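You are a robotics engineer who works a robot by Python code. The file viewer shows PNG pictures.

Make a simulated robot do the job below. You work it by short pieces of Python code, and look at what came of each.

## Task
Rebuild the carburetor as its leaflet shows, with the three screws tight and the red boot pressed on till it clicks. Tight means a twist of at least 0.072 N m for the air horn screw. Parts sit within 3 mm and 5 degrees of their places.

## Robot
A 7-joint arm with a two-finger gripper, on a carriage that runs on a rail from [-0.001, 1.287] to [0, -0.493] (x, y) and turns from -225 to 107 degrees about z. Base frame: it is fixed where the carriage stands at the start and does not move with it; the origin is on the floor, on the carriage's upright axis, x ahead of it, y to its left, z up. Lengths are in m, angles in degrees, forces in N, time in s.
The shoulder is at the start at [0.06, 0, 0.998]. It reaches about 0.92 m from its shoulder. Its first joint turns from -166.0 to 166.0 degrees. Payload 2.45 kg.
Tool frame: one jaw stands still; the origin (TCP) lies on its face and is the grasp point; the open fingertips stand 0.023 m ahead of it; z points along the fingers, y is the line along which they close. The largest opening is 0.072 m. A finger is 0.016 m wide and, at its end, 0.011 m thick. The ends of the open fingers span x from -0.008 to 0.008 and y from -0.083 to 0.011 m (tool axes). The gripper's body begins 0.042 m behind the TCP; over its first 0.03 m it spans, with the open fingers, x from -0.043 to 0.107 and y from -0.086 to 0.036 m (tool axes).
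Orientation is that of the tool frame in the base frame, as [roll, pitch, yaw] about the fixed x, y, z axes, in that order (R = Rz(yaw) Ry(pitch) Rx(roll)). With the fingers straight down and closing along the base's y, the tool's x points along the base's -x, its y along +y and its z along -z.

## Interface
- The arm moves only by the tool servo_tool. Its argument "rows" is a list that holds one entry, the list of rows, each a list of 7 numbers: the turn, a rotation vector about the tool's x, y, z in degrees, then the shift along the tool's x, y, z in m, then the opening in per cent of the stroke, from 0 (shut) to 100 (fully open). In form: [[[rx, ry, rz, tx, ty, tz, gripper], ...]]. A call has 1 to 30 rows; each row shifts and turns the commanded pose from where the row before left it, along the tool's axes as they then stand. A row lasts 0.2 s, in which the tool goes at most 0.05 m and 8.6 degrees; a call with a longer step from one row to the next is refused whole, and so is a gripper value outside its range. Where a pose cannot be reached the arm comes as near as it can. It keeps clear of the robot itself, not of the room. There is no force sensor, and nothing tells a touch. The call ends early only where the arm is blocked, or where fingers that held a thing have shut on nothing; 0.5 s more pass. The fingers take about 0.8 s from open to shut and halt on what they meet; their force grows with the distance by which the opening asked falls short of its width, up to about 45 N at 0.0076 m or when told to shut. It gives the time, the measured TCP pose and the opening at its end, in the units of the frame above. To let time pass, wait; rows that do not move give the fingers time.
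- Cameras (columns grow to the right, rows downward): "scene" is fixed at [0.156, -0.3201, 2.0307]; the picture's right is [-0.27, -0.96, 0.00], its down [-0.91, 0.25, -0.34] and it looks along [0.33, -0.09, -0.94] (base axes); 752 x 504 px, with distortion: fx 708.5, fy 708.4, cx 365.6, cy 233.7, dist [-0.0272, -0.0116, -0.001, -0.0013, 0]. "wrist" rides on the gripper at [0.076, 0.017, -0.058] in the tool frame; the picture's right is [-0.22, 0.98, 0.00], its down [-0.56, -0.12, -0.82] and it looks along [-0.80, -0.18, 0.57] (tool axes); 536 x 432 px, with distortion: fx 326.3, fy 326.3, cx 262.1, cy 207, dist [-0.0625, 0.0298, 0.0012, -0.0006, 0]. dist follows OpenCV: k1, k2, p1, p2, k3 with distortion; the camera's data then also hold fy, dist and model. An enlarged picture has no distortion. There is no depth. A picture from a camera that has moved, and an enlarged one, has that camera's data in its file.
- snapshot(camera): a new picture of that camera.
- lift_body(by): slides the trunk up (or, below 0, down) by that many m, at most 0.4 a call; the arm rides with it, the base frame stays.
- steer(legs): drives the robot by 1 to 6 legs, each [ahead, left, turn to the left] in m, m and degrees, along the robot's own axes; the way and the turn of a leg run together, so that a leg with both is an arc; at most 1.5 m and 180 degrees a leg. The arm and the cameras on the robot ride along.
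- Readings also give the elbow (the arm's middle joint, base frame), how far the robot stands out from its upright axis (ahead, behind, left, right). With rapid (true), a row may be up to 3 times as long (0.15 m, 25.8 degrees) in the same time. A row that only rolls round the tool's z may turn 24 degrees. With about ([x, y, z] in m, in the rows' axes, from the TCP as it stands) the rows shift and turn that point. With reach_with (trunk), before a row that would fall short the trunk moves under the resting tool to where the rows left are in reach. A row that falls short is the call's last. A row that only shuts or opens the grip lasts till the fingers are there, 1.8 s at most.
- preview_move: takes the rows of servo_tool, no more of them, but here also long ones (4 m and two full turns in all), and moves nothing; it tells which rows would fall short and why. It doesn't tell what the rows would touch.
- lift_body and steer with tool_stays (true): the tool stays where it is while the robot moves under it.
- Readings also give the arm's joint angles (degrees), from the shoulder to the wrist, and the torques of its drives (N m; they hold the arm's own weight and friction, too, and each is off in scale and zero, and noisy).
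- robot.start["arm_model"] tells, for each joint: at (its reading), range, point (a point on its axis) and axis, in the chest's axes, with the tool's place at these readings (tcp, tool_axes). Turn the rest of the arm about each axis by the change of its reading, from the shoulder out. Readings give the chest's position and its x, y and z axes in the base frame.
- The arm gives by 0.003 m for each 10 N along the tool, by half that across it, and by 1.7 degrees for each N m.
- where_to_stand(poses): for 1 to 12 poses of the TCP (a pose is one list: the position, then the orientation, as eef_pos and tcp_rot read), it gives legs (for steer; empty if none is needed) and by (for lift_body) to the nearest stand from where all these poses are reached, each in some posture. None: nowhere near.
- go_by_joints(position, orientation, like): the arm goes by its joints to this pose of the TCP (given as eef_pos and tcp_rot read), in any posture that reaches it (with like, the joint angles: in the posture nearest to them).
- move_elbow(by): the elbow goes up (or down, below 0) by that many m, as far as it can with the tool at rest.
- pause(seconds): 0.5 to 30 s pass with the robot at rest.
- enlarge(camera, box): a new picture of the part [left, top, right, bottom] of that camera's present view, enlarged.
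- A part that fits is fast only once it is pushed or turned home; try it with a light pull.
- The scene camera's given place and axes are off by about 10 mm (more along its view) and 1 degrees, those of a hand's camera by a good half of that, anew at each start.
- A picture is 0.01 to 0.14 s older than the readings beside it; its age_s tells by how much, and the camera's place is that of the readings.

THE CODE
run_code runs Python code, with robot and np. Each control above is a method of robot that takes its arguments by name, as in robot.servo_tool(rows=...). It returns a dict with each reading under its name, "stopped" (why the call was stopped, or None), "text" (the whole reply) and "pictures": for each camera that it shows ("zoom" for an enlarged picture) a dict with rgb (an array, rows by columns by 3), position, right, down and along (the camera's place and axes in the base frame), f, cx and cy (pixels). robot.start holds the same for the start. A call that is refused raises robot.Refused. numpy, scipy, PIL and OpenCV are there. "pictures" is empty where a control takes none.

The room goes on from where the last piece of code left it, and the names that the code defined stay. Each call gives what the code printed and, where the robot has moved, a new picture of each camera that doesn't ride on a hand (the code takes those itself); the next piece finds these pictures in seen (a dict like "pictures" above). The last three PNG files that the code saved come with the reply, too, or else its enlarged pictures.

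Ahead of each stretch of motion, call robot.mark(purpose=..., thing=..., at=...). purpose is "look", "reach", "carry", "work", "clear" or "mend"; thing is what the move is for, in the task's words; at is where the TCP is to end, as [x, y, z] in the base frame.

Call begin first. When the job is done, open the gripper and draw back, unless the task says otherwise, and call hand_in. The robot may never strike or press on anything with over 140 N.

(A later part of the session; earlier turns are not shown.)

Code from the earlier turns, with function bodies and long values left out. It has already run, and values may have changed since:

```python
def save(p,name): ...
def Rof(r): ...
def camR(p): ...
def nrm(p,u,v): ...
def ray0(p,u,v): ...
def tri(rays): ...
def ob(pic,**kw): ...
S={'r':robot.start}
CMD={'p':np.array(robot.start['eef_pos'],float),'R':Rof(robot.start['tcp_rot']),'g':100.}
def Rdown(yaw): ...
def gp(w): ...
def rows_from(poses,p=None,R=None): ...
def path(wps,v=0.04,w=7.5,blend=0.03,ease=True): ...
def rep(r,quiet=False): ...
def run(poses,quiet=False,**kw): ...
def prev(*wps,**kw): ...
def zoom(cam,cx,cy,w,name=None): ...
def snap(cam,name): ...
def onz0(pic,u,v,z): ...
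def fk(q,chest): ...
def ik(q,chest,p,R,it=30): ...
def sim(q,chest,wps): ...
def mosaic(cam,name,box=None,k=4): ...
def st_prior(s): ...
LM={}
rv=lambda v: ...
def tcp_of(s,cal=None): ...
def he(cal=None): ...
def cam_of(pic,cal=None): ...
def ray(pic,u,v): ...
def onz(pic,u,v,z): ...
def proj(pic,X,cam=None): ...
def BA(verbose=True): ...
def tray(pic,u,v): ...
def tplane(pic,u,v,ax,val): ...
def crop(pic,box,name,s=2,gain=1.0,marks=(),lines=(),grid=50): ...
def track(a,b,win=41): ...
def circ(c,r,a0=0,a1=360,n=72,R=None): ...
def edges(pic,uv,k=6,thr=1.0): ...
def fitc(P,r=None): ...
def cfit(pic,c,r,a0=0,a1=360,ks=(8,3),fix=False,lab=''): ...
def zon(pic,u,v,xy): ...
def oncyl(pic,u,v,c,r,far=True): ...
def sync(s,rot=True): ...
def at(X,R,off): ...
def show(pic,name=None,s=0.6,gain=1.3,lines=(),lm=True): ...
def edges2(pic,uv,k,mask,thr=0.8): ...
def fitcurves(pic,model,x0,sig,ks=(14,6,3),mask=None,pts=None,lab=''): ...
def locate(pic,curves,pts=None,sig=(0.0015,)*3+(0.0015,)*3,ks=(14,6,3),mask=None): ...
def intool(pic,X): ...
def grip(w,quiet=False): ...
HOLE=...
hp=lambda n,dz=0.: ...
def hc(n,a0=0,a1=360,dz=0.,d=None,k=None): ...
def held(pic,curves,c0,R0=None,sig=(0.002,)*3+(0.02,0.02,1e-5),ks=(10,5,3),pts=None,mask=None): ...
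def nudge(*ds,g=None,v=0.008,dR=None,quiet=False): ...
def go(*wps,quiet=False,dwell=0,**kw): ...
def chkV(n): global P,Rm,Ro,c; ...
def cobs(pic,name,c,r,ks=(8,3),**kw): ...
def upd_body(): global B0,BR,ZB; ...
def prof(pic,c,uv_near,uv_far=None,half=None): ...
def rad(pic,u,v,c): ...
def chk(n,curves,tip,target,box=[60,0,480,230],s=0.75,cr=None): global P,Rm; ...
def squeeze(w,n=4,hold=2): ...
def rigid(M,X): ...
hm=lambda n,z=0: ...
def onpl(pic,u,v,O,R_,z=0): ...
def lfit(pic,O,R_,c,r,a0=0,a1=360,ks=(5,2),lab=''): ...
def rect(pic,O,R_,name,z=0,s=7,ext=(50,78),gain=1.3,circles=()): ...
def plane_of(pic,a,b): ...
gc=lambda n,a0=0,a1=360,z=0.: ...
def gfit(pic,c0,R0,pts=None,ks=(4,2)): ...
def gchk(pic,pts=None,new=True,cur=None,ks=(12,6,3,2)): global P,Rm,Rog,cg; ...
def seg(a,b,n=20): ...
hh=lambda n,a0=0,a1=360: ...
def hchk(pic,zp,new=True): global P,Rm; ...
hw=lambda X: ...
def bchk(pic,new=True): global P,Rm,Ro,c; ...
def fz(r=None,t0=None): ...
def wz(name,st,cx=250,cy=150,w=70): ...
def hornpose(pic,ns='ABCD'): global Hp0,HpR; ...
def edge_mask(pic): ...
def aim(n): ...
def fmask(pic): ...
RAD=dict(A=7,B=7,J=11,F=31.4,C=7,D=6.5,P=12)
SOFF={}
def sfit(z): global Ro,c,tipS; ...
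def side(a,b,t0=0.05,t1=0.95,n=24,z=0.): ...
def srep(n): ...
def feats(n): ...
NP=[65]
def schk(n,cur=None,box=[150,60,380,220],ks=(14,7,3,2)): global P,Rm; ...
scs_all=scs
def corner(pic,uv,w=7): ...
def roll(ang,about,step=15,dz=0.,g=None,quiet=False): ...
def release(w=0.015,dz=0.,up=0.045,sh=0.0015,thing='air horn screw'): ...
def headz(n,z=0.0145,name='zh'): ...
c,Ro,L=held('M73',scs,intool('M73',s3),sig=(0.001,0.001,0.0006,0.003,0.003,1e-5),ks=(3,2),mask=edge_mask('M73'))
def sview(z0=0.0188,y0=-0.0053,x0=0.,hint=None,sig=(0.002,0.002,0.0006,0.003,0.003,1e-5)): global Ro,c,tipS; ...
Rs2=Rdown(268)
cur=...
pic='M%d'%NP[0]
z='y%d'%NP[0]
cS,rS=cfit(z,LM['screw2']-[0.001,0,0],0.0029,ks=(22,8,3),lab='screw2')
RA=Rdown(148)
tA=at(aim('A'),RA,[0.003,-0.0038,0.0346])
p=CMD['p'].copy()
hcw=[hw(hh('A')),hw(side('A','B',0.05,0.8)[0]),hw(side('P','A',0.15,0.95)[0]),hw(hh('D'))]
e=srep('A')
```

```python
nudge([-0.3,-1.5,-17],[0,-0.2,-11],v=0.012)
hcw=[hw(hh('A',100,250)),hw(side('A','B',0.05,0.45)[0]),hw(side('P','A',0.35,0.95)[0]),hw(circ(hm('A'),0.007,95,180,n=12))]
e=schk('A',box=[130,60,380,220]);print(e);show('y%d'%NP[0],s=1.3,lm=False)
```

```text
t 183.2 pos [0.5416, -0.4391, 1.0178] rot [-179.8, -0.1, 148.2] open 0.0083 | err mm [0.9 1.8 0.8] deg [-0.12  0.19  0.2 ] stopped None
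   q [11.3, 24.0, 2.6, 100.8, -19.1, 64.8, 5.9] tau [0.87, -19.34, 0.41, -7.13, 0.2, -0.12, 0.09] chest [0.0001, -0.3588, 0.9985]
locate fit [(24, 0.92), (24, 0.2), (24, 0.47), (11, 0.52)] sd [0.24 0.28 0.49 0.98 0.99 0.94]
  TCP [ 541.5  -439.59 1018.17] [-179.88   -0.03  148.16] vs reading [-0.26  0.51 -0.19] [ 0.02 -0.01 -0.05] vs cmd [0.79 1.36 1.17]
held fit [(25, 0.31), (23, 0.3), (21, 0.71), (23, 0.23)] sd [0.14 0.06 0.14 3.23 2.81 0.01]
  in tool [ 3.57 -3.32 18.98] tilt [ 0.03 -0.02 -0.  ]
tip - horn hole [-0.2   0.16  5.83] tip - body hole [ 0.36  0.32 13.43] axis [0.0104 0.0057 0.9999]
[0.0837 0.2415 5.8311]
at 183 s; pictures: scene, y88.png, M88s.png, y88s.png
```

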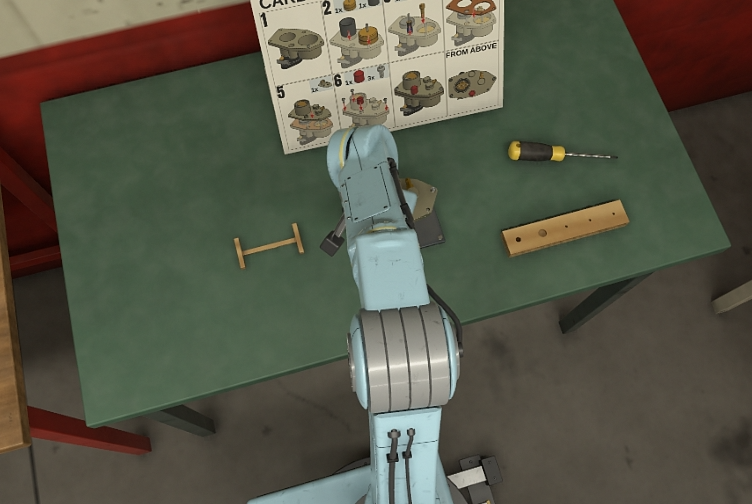

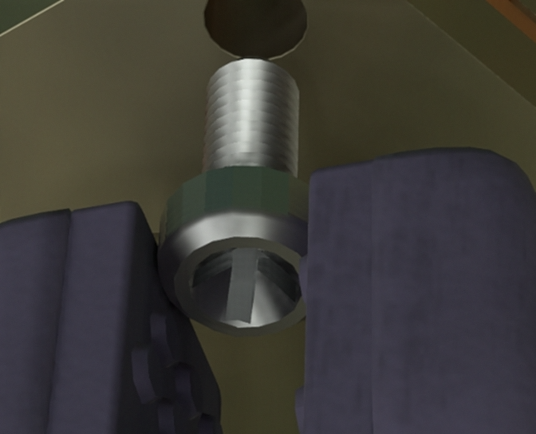

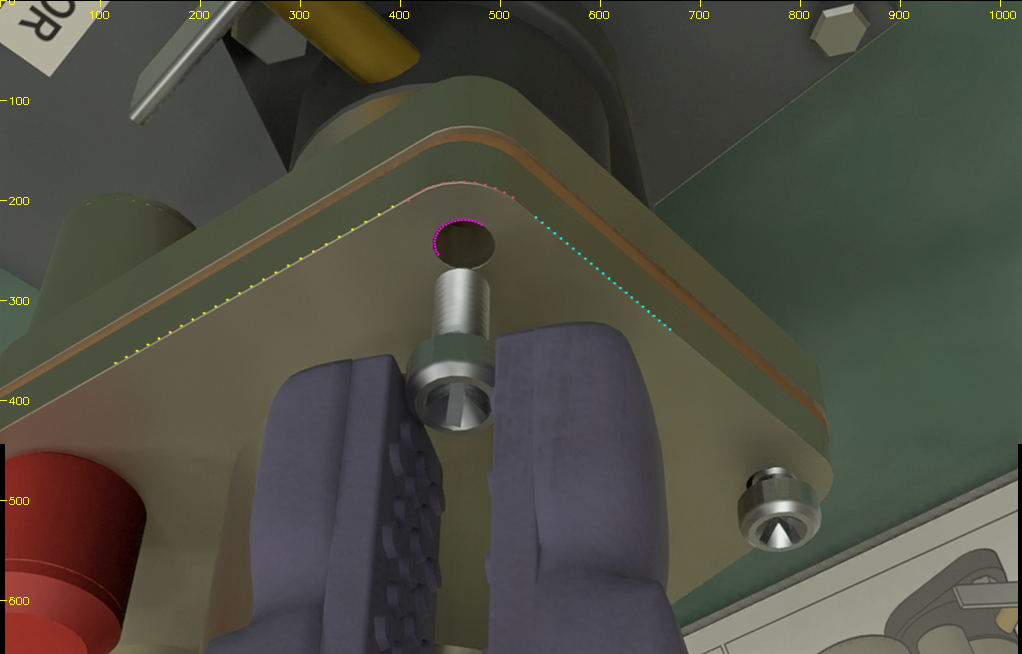

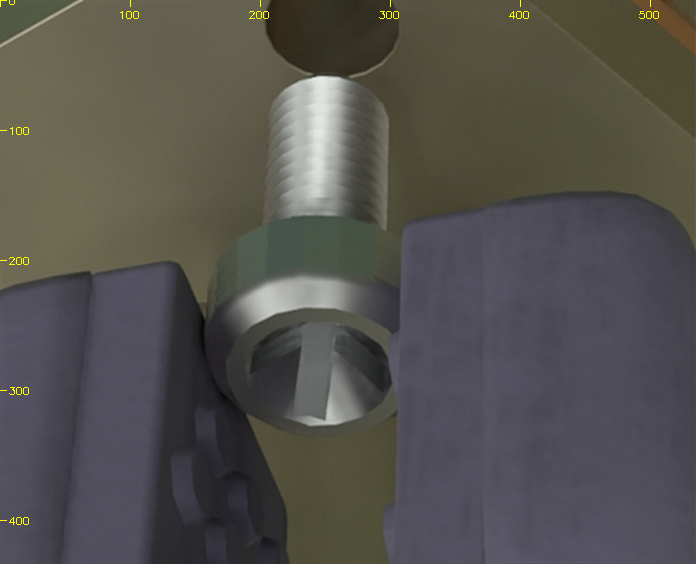

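```python
nudge([0,-0.1,-5.2],v=0.004)
tau0=np.array(S['r']['joint torques'])
hcw[0]=hw(hh('A',80,215))
e=schk('A',box=[130,60,380,220]);print(e);show('y%d'%NP[0],s=1.3,lm=False)
```

```text
t 183.9 pos [0.5414, -0.4392, 1.0139] rot [-179.8, -0.2, 148.2] open 0.0083 | err mm [0.7 1.8 2.1] deg [-0.06  0.28  0.2 ] stopped None
   q [11.3, 24.3, 2.6, 101.2, -18.8, 64.0, 6.2] tau [0.88, -19.12, 0.1, -7.19, 0.2, -0.13, 0.14] chest [0.0002, -0.3588, 0.9985]
locate fit [(21, 0.54), (18, 0.21), (24, 0.43), (12, 0.54)] sd [0.25 0.29 0.48 0.98 0.99 0.94]
  TCP [ 541.32 -439.47 1013.73] [-179.85   -0.08  148.23] vs reading [0.5  0.55 0.  ] [ 0.02 -0.01 -0.04] vs cmd [0.61 1.57 1.93]
held fit [(25, 0.47), (23, 0.25), (22, 0.52), (24, 0.24)] sd [0.13 0.05 0.14 2.97 2.71 0.01]
  in tool [ 3.61 -3.3  18.95] tilt [-0.    0.02 -0.  ]
tip - horn hole [-0.44  0.31  1.44] tip - body hole [0.12 0.47 9.04] axis [0.0116 0.0055 0.9999]
[-0.1614  0.3891  1.436 ]
at 184 s; pictures: scene, y89.png, M89s.png, y89s.png
```

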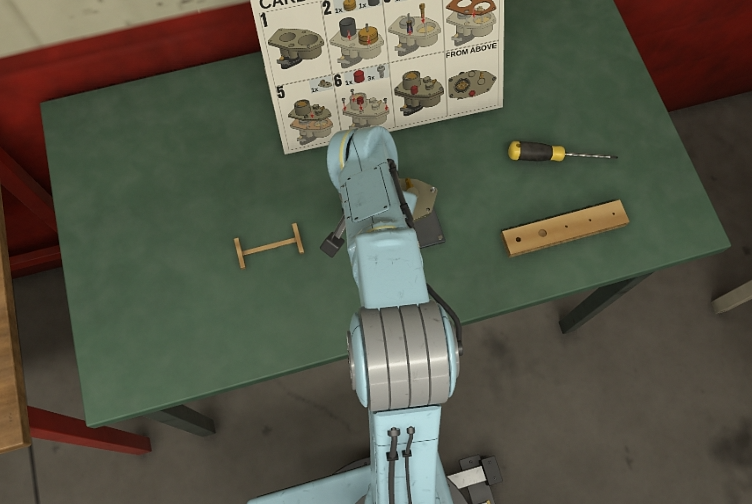

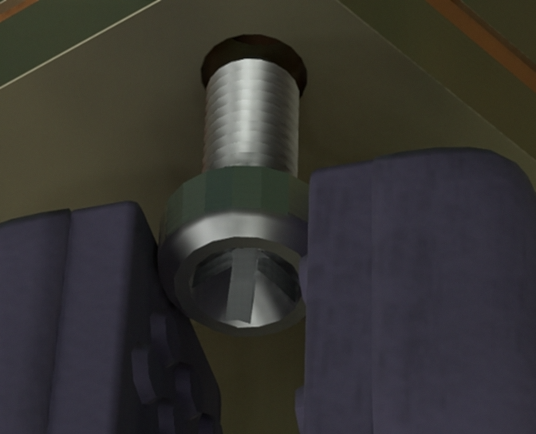

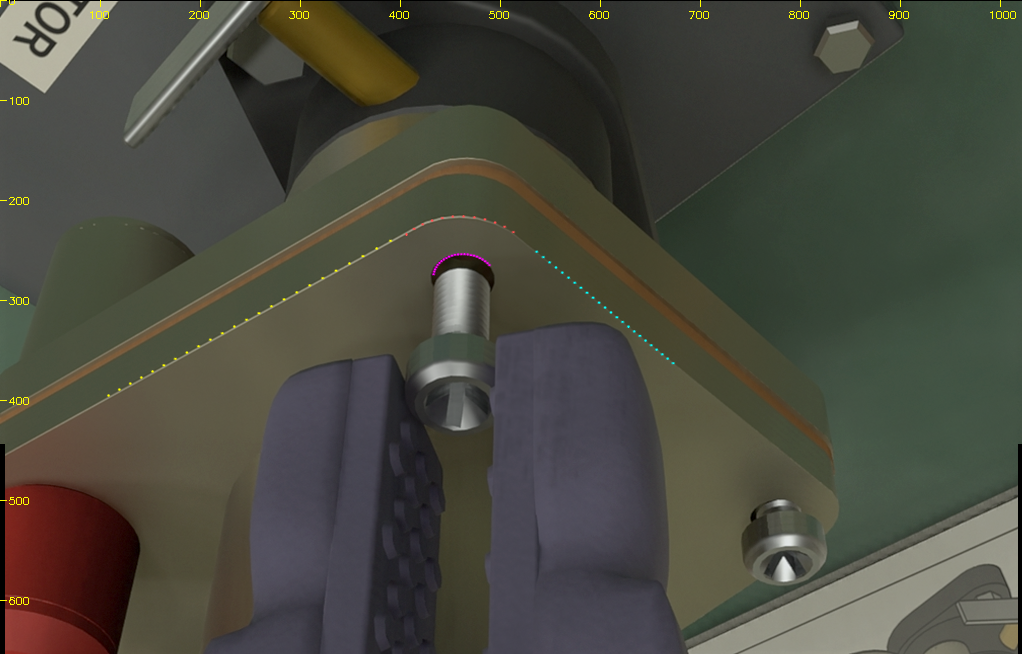

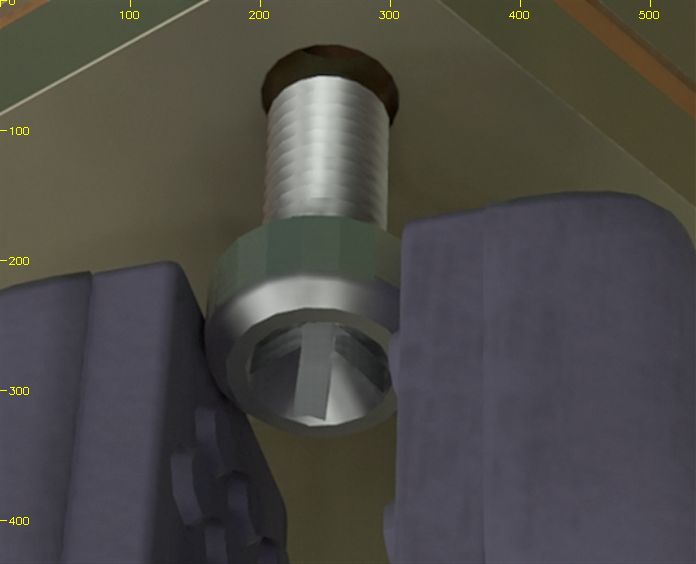

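```python
scs=scs_all[:3]
nudge([0.1,-0.15,-4.2],v=0.004)
e=schk('A',box=[130,60,380,220]);print(e,'fz',fz())
```

```text
t 184.8 pos [0.5414, -0.44, 1.0081] rot [-179.8, -0.2, 148.2] open 0.0083 | err mm [0.6 1.2 0.5] deg [-0.06  0.28  0.2 ] stopped None
   q [11.2, 24.7, 2.6, 101.6, -18.6, 63.1, 6.5] tau [0.82, -19.23, 0.33, -6.72, 0.2, -0.12, 0.11] chest [0.0001, -0.3588, 0.9985]
locate fit [(23, 0.76), (10, 0.27), (24, 0.24), (12, 0.47)] sd [0.26 0.32 0.48 0.97 0.99 0.92]
  TCP [ 541.62 -439.8  1008.22] [-179.86   -0.08  148.17] vs reading [ 0.58  0.44 -0.05] [ 0.02 -0.01 -0.03] vs cmd [0.81 1.39 0.62]
held fit [(25, 0.44), (23, 0.24), (21, 0.52)] sd [0.16 0.06 0.17 7.67 6.   0.01]
  in tool [ 3.67 -3.28 18.88] tilt [-0.04  0.16 -0.  ]
tip - horn hole [-0.21  0.07 -4.01] tip - body hole [0.35 0.23 3.59] axis [0.0135 0.0032 0.9999]
[ 0.069   0.1485 -4.0096] fz 0.6770661842806632
at 185 s; pictures: scene, y90.png, M90s.png
```

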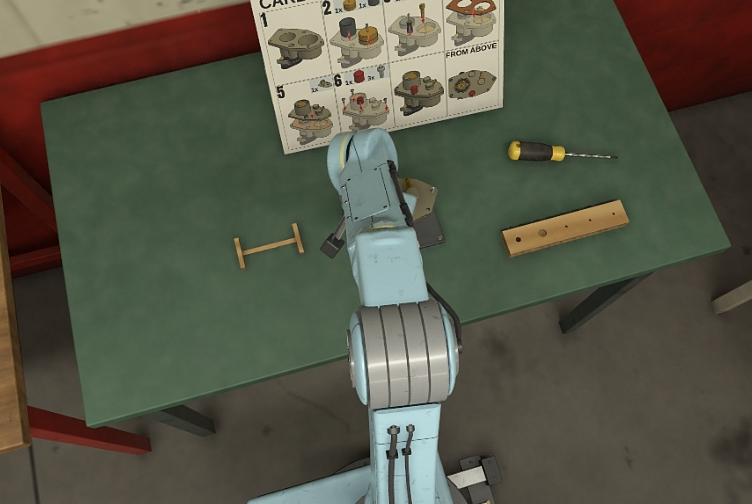

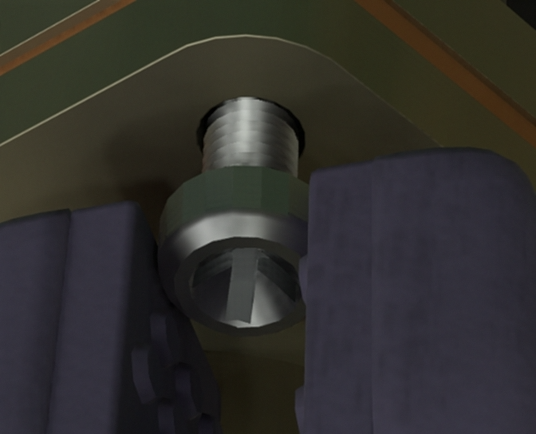

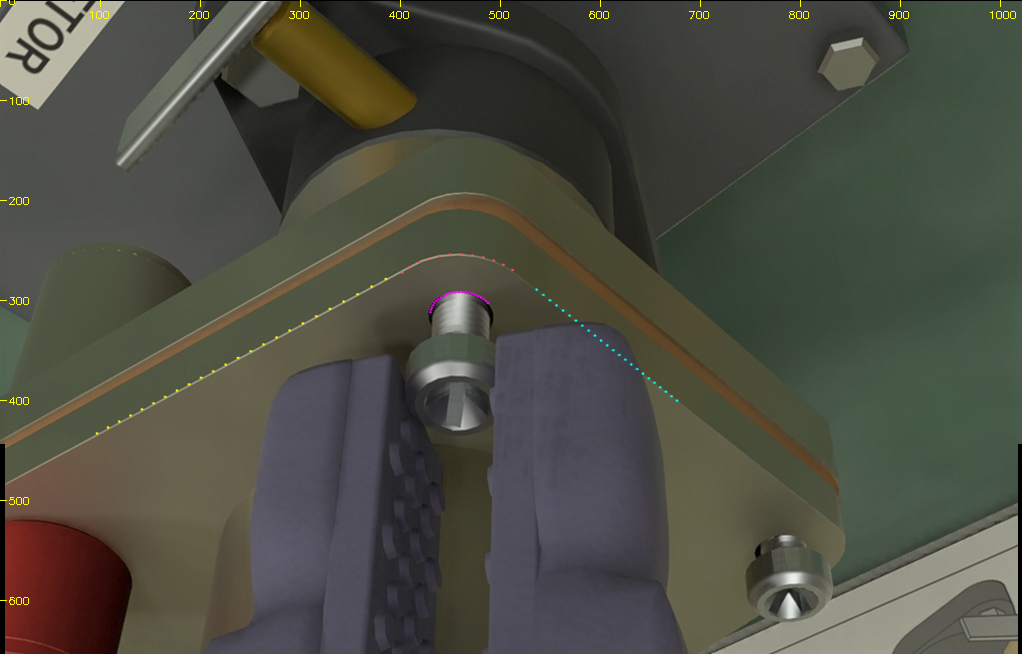

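```python
nudge([-0.1,0,-4.3],v=0.003)
hcw=[hw(side('A','B',0.03,0.18)[0]),hw(side('A','B',0.55,0.95)[0]),hw(side('P','A',0.35,0.95)[0]),hw(circ(hm('A'),0.007,95,180,n=12))]
e=schk('A',box=[130,60,380,220]);print(e,'fz',fz())
```

```text
t 185.5 pos [0.5412, -0.4397, 1.0054] rot [-179.8, -0.1, 148.2] open 0.0083 | err mm [0.5 1.5 2.1] deg [-0.12  0.19  0.2 ] stopped None
   q [11.2, 24.9, 2.6, 101.9, -18.4, 62.5, 6.7] tau [1.97, -17.35, -0.03, -6.61, 0.04, -0.21, 0.09] chest [-0.0001, -0.3587, 0.9986]
locate fit [0, (24, 0.26), (20, 0.26), (11, 0.98)] sd [0.3  0.35 0.53 0.98 0.98 0.96]
  TCP [ 541.26 -439.24 1005.19] [-179.85   -0.    148.26] vs reading [0.15 0.09 0.02] [ 0.01 -0.01 -0.02] vs cmd [0.55 1.96 1.89]
held fit [(23, 0.37), (23, 0.21), (19, 0.56)] sd [0.16 0.06 0.17 7.76 5.98 0.01]
  in tool [ 3.86 -3.24 18.88] tilt [-0.2   0.15 -0.  ]
tip - horn hole [-0.68  0.8  -7.04] tip - body hole [-0.12  0.96  0.56] axis [ 0.0129 -0.0002  0.9999]
[-0.3985  0.8757 -7.0422] fz 2.8759872513189317
at 186 s; pictures: scene, y91.png, M91s.png
```

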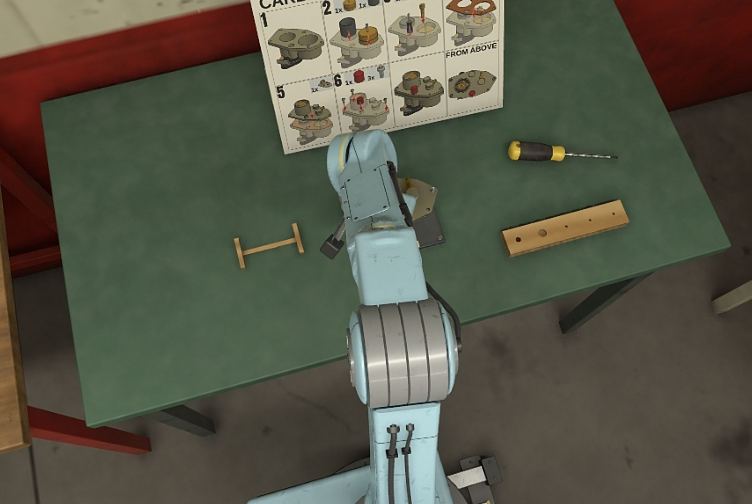

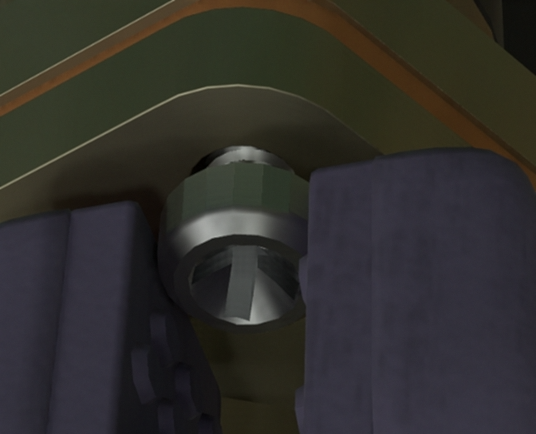

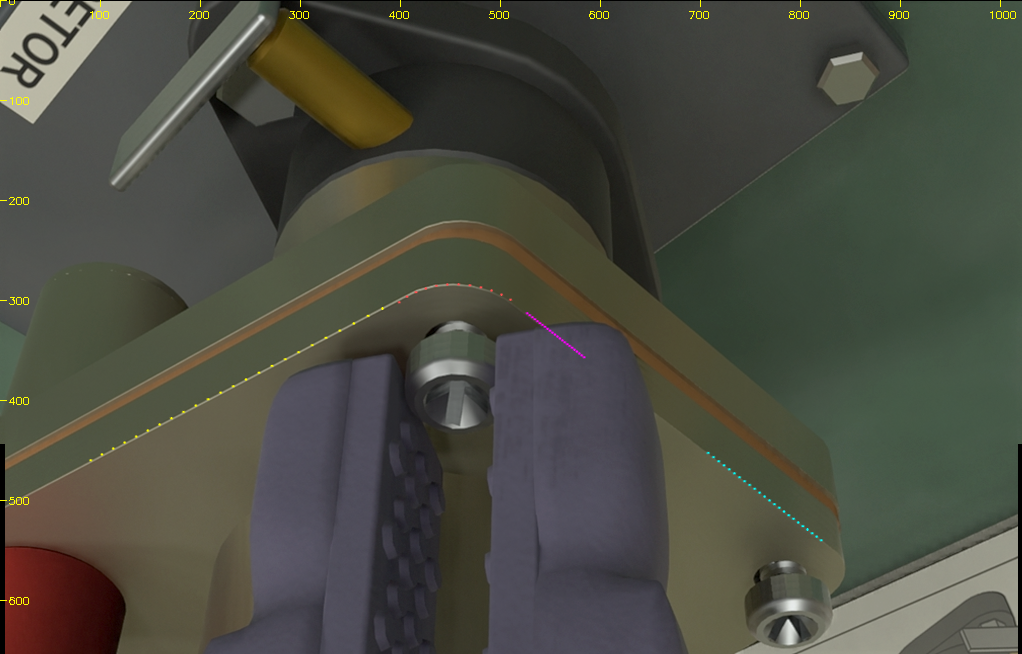

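```python
robot.mark(purpose='work',thing='air horn screw',at=at(hp('A',0.0155),Rdown(106),c).tolist())
roll(42,[c[0],c[1],0.02],step=12,dz=0.0006)
hcw=[hw(side('A','B',0.5,0.95)[0]),hw(side('P','A',0.05,0.5)[0]),hw(side('A','B',0.0,0.4)[0]),hw(circ(hm('A'),0.007,90,170,n=12))]
e=schk('A',box=[130,60,400,220]);print(e,'fz',fz())
```

```text
t 186.9 pos [0.5406, -0.443, 1.0049] rot [179.8, -0.1, 106.2] open 0.0083 | err mm [0.7 1.7 2.2] deg [ 0.15 -0.16  0.2 ] stopped None
   q [4.3, 24.9, -7.5, 102.1, -12.6, 62.2, 43.1] tau [2.18, -17.01, -1.72, -5.16, -0.2, -0.2, 0.1] chest [-0.0001, -0.3585, 0.9985]
locate fit [(24, 0.22), 0, (20, 0.29), (12, 0.65)] sd [0.09 0.47 0.53 1.   0.93 0.91]
  TCP [ 540.78 -442.84 1004.92] [179.75  -0.05 106.34] vs reading [ 0.17  0.91 -0.31] [ 0.   -0.03 -0.04] vs cmd [0.88 1.87 2.22]
held fit [(25, 0.29), (26, 0.28), (21, 0.29)] sd [0.16 0.06 0.16 7.23 5.77 0.01]
  in tool [ 3.89 -3.21 18.83] tilt [-0.11  0.08 -0.  ]
tip - horn hole [-0.08  1.03 -7.29] tip - body hole [0.48 1.18 0.31] axis [ 0.0016 -0.0133  0.9999]
[ 0.198   1.1051 -7.2872] fz 5.514022074428148
at 187 s; pictures: scene, y92.png, M92s.png
```

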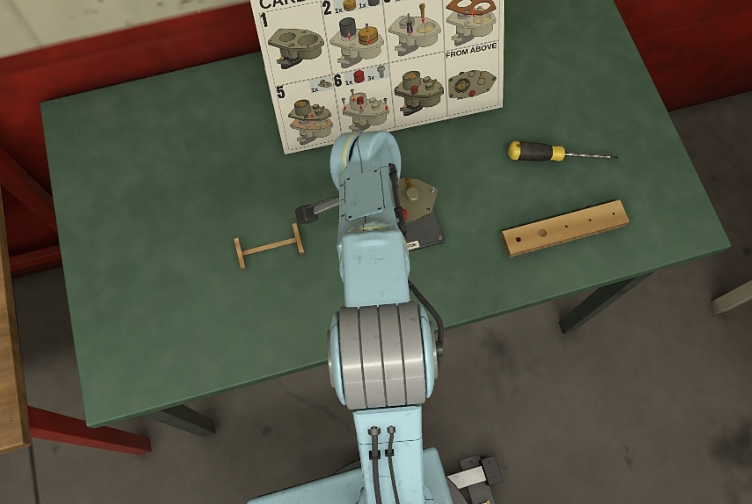

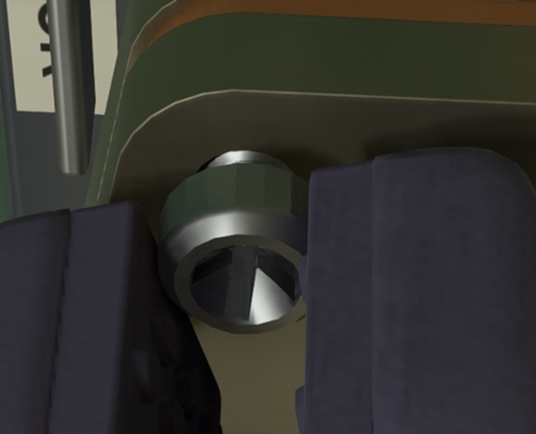

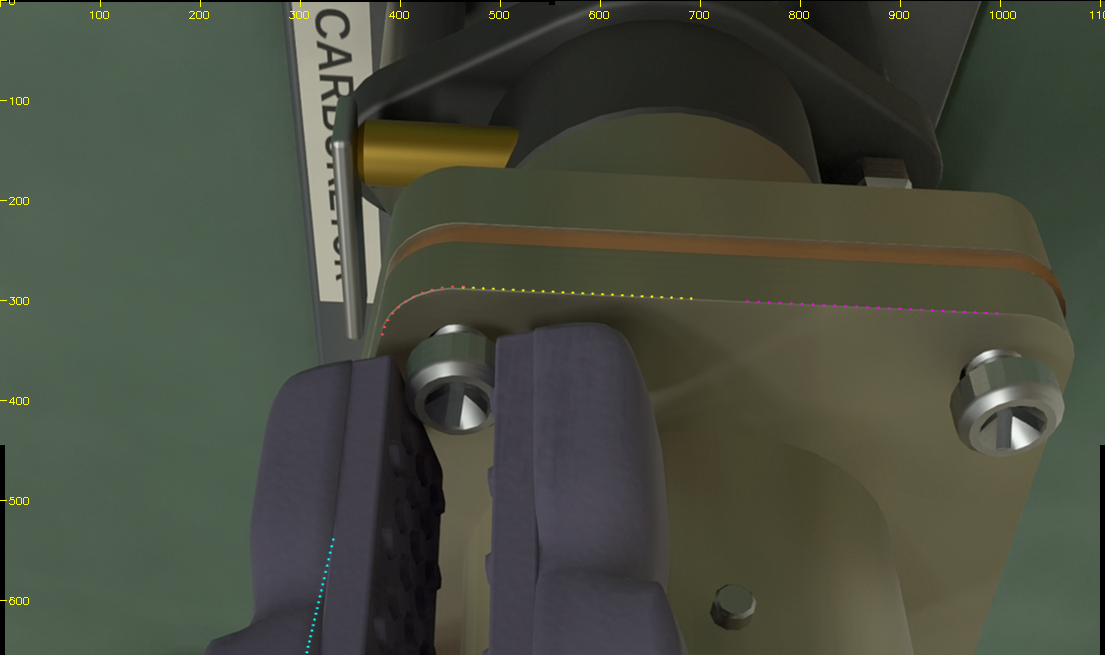

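```python
nudge([0,0,3.1],v=0.003)
e=schk('A',box=[130,60,400,220]);print(e,'fz',fz())
```

```text
t 187.6 pos [0.5407, -0.443, 1.0049] rot [179.9, -0.1, 106.2] open 0.0083 | err mm [ 0.8  1.7 -0.9] deg [ 0.12 -0.07  0.2 ] stopped None
   q [4.2, 24.9, -7.6, 102.1, -12.6, 62.3, 43.1] tau [2.68, -22.23, -1.93, -8.38, -0.24, 0.0, 0.02] chest [0.0003, -0.3586, 0.9984]
locate fit [(24, 0.31), 0, (23, 0.32), (12, 0.75)] sd [0.09 0.47 0.53 1.   0.94 0.92]
  TCP [ 540.81 -442.85 1004.94] [179.83  -0.1  106.3 ] vs reading [ 0.12  0.88 -0.31] [ 0.   -0.04 -0.04] vs cmd [ 0.91  1.86 -0.86]
held fit [(25, 0.25), (26, 0.26), (20, 0.29)] sd [0.16 0.06 0.16 7.22 5.72 0.01]
  in tool [ 3.91 -3.21 18.81] tilt [-0.08 -0.   -0.  ]
tip - horn hole [-0.08  1.06 -7.23] tip - body hole [0.47 1.22 0.37] axis [ 0.0019 -0.0142  0.9999]
[ 0.1955  1.1402 -7.2257] fz -5.568526273445573
at 188 s; pictures: scene, y93.png, M93s.png
```

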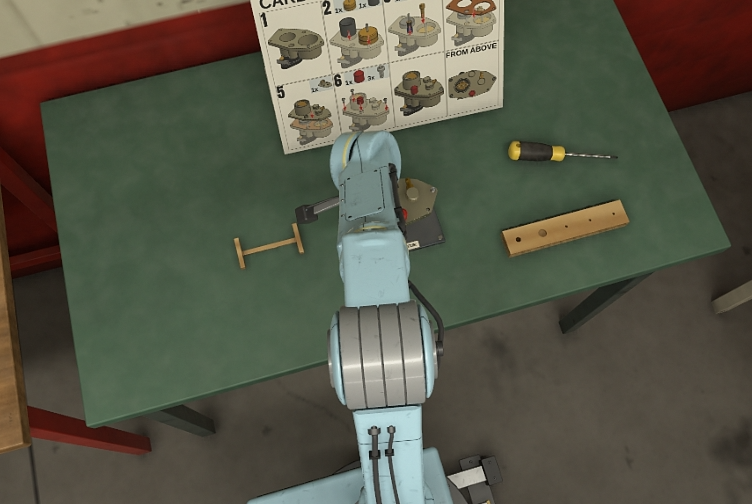

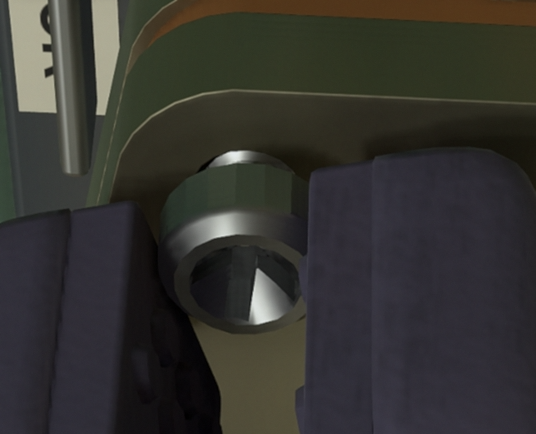

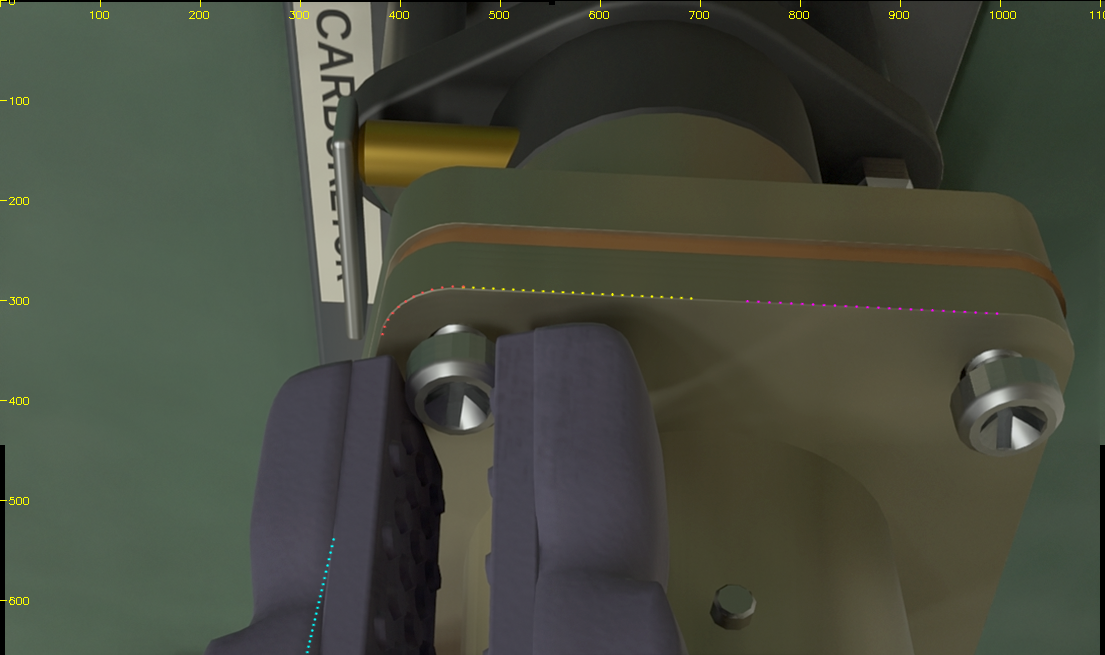

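```python
zoom('scene',563,153,125,'sd');show('sd',s=1.7,lm=False)
show('M47',s=0.6,lm=False);show('M53',s=0.6,lm=False)
```

```text
at 188 s; pictures: sds.png, M47s.png, M53s.png
```

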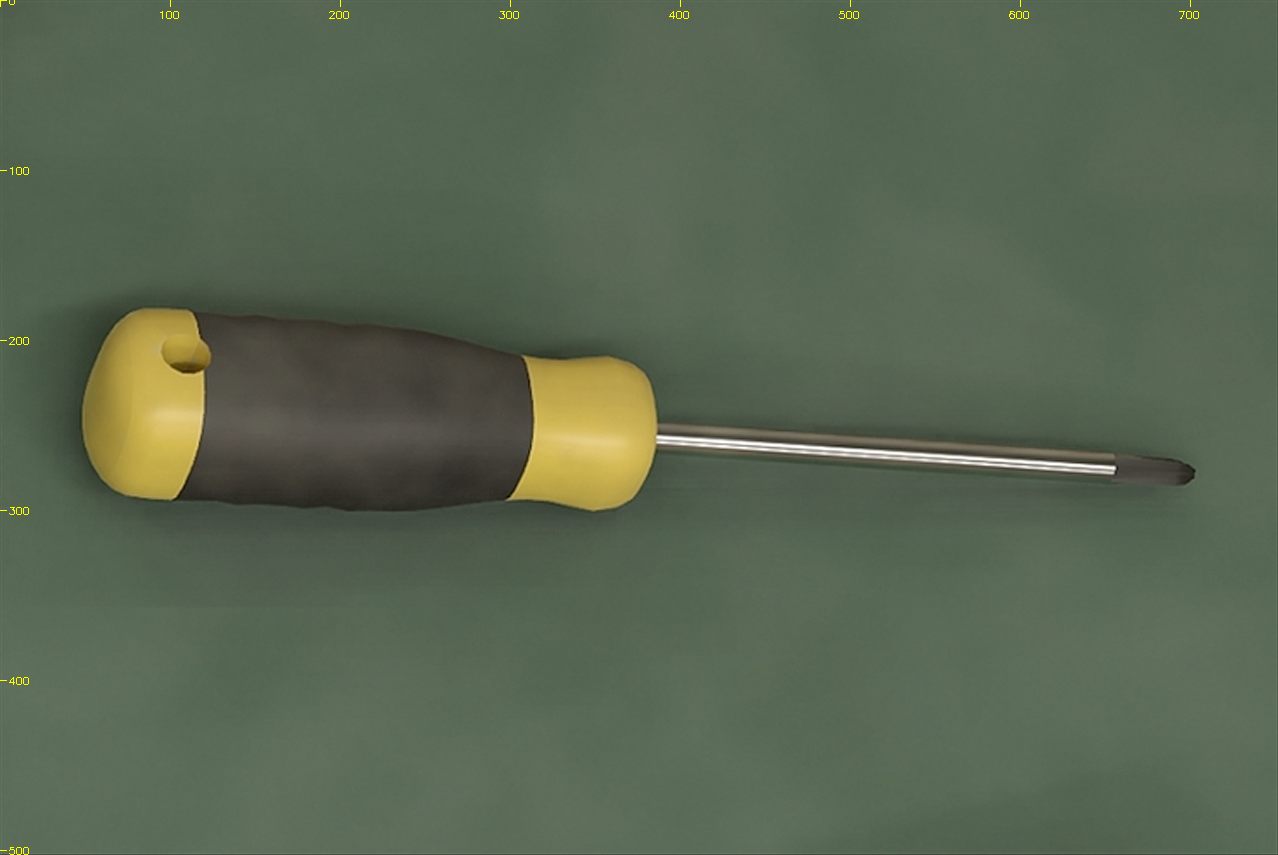

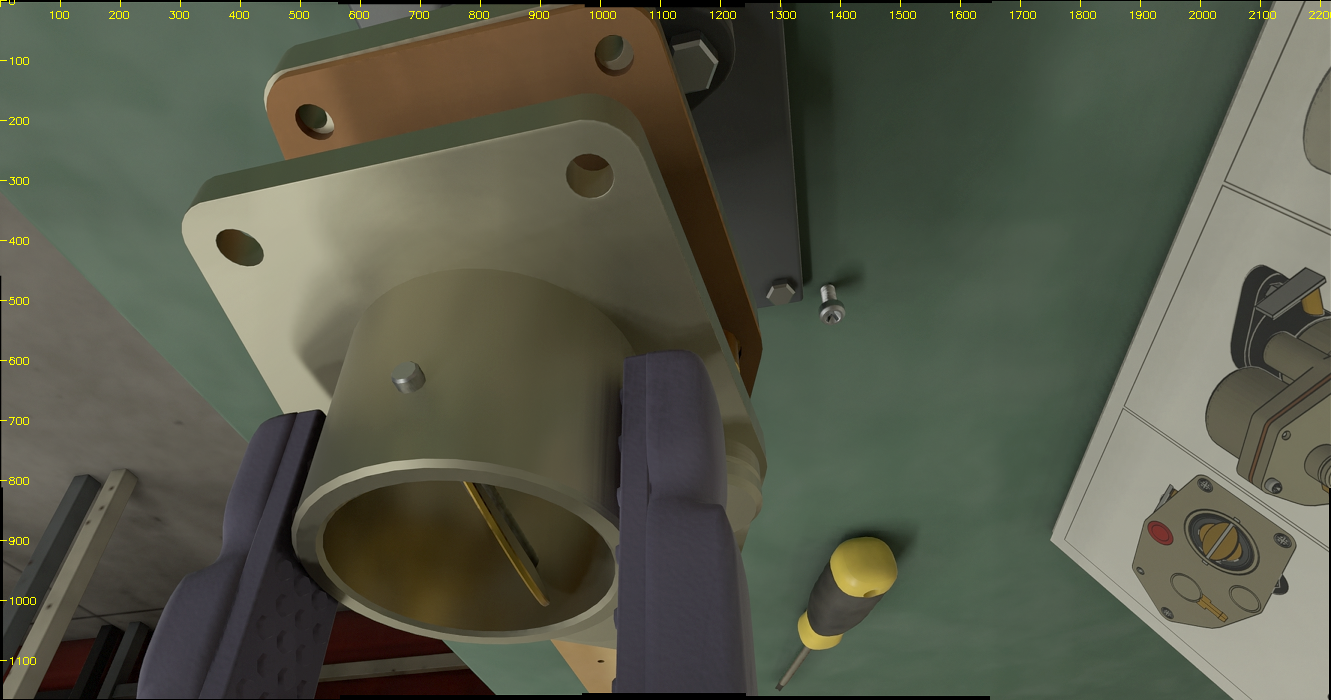

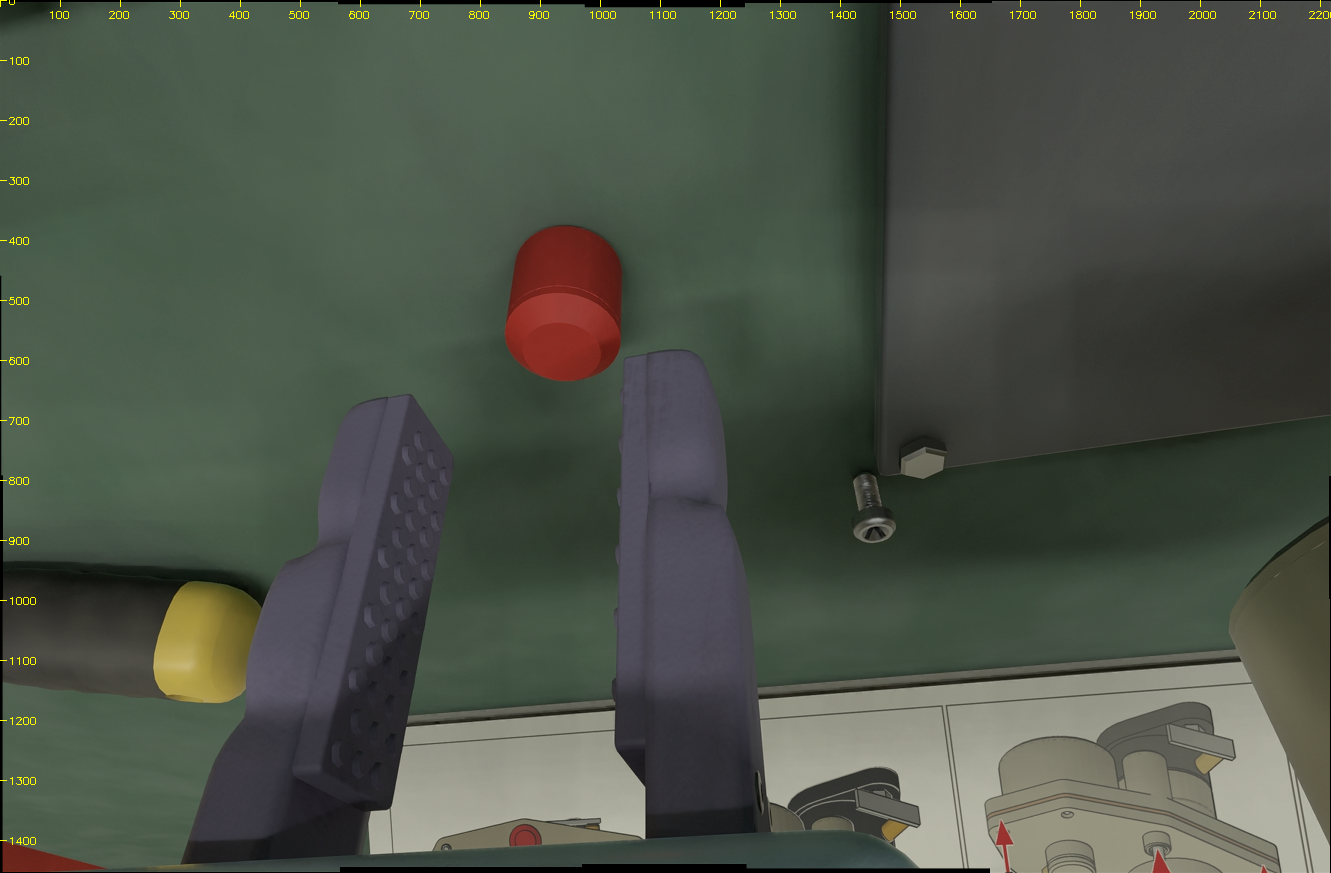

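```python
tip,e=tri([ray('sd',703.5,277.5),ray('M73',1665,808),ray('y87d',89,293),ray('M47',1296,1150)]);print(tip,np.array(e)*1000)
def plane(pic,a,b):
    o,d=ray(pic,*a);_,d2=ray(pic,*b);n=np.cross(d,d2);return o,n/np.linalg.norm(n)
pl=[plane('sd',(656,275),(387,256.5)),plane('M73',(1680,745),(1835,5)),plane('y87d',(112,286),(257,252))]
N=np.array([p[1] for p in pl]);u,s_,vt=np.linalg.svd(N);ax=vt[-1]*np.sign(-vt[-1][1]);print(ax,s_,np.degrees(np.arctan2(ax[1],ax[0])))
def onaxis(pic,u,v,p0,ax):
    o,d=ray(pic,u,v);n=np.cross(d,ax);n/=np.linalg.norm(n)
    A=np.array([ax,-d,n]).T;t=np.linalg.solve(A,o-p0);return t[0],t[2]
for uv in [(656,267),(656,283),(387,248),(387,265),(356,209),(350,300),(308,208),(299,294),(235,192),(228,300),(160,187),(155,297),(114,182),(105,294),(88,180.5),(82,293),(48.5,243)]:
    print(uv,np.round(np.array(onaxis('sd',*uv,tip,ax))*1000,1))
crop('M47',[1260,860,1560,1165],'c47',3,1.3);show('y73t',s=1.3,lm=False,gain=1.8);show('M18',s=0.5,lm=False)
```

```text
[ 0.5753 -0.9415  0.8672] [0.0717 0.528  0.9267 1.2232]
[-0.3035 -0.9502 -0.0711] [1.6884 0.3864 0.0011] -107.71425200760602
(656, 267) [-15.5  -2.2]
(656, 283) [-14.9   2.7]
(387, 248) [-101.1   -2.4]
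(387, 265) [-100.5    2.8]
(356, 209) [-112.1  -13.7]
(350, 300) [-111.1   14.3]
(308, 208) [-127.2  -13. ]
(299, 294) [-127.3   13.5]
(235, 192) [-150.5  -16.3]
(228, 300) [-149.4   16.8]
(160, 187) [-174.1  -16.3]
(155, 297) [-172.4   17.4]
(114, 182) [-188.6  -16.8]
(105, 294) [-188.1   17.5]
(88, 180.5) [-196.7  -16.7]
(82, 293) [-195.3   17.7]
(48.5, 243) [-207.1    3.1]
at 188 s; pictures: c47.png, y73ts.png, M18s.png
```

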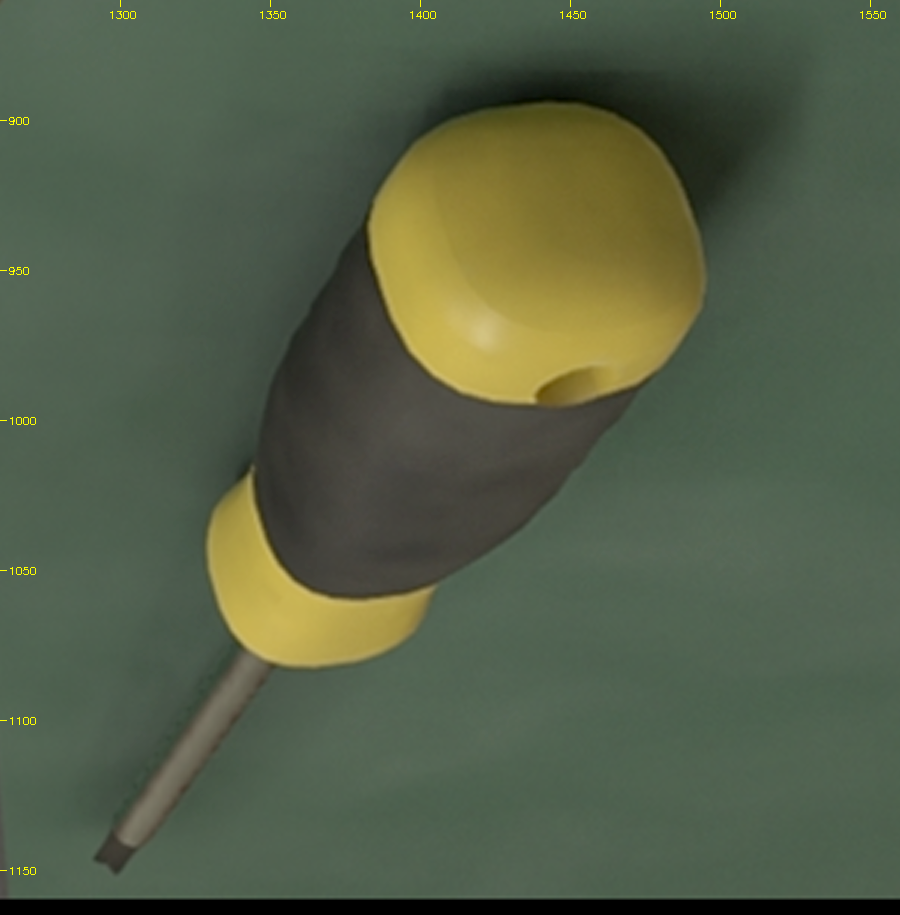

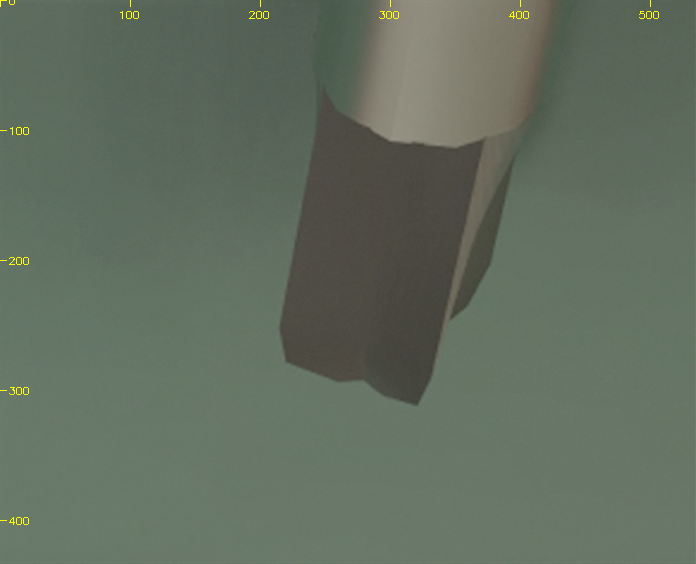

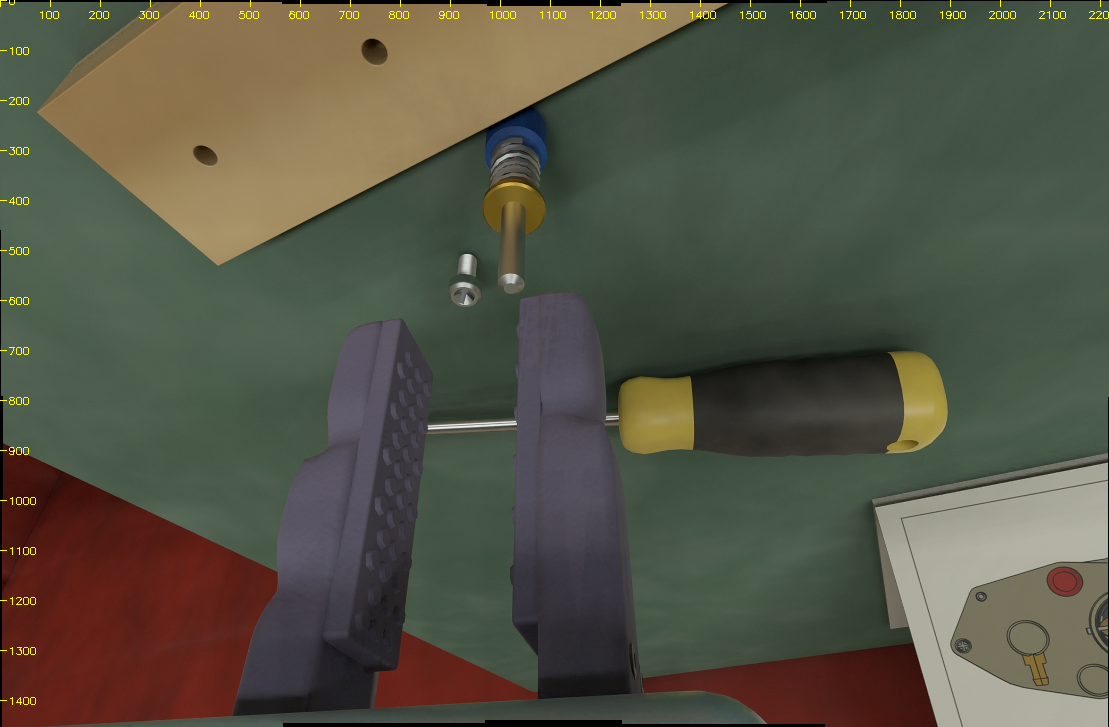

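```python
r=S['r'];p0,R0,pts,axs=fk(r['joint angles'],np.array(r['chest position']))
print(np.round(pts,4));print(np.round(axs,3));print('in tool',np.round((pts-p0)@R0,4)[3:],np.round(axs@R0,3)[3:])
print(np.linalg.norm(np.diff(pts,axis=0),axis=1))
for i in range(4):
    rr=robot.snapshot(camera='wrist');print(rr.get('joint torques'),rr.get('time'))
print(rr['text'])
for uv in [(1290,752),(1290,907),(1383,753),(1388,899),(1520,718),(1530,911),(1700,708),(1700,910),(1810,703),(1810,903),(1895,815),(1236,838),(860,856)]:
    print(uv,np.round(np.array(onaxis('M18',*uv,tip,ax))*1000,1))
for X in [(0,-0.016,0.15),(0,-0.016,0.16),(0,-0.016,0.17),(-0.005,-0.016,0.17),(-0.01,-0.016,0.17)]:
    print(X,proj('M87',np.array(X),he()))
```

```text
[[ 0.0603 -0.3586  0.83  ]
 [ 0.0603 -0.3586  0.9984]
 [ 0.1114 -0.3624  1.1089]
 [ 0.2647 -0.3787  1.3505]
 [ 0.3684 -0.4008  1.3191]
 [ 0.5401 -0.442   1.1873]
 [ 0.5402 -0.4418  1.1173]]
[[ 0.     0.    -1.   ]
 [ 0.073  0.997  0.   ]
 [ 0.42  -0.031  0.907]
 [ 0.192  0.98  -0.056]
 [ 0.779 -0.187 -0.598]
 [ 0.44   0.748 -0.497]
 [ 0.001  0.003 -1.   ]]
in tool [[ 0.1391 -0.2457 -0.345 ]
 [ 0.0884 -0.1526 -0.3135]
 [-0.      0.0001 -0.1816]
 [-0.      0.0001 -0.1116]] [[ 0.885  0.462  0.059]
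 [-0.401  0.693  0.599]
 [ 0.592  0.632  0.5  ]
 [-0.     0.     1.   ]]
[0.1684 0.1218 0.2866 0.1106 0.2203 0.07  ]
None None
None None
None None
None None
taken
(1290, 752) [-111.9   14.9]
(1290, 907) [-110.8  -11.5]
(1383, 753) [-127.3   13.9]
(1388, 899) [-127.2  -10.7]
(1520, 718) [-149.4   18.5]
(1530, 911) [-150.   -13.5]
(1700, 708) [-177.2   18.4]
(1700, 910) [-176.2  -14.1]
(1810, 703) [-193.5   18.3]
(1810, 903) [-192.7  -13.5]
(1895, 815) [-205.8   -0.1]
(1236, 838) [-102.1    0.6]
(860, 856) [-34.    0.2]
(0, -0.016, 0.15) [954.0518  37.6599]
(0, -0.016, 0.16) [957.6805   7.3087]
(0, -0.016, 0.17) [961.1025 -21.3132]
(-0.005, -0.016, 0.17) [970.4292  13.5857]
(-0.01, -0.016, 0.17) [979.4007  47.1555]
at 188 s; pictures: none, as the robot has not moved
```

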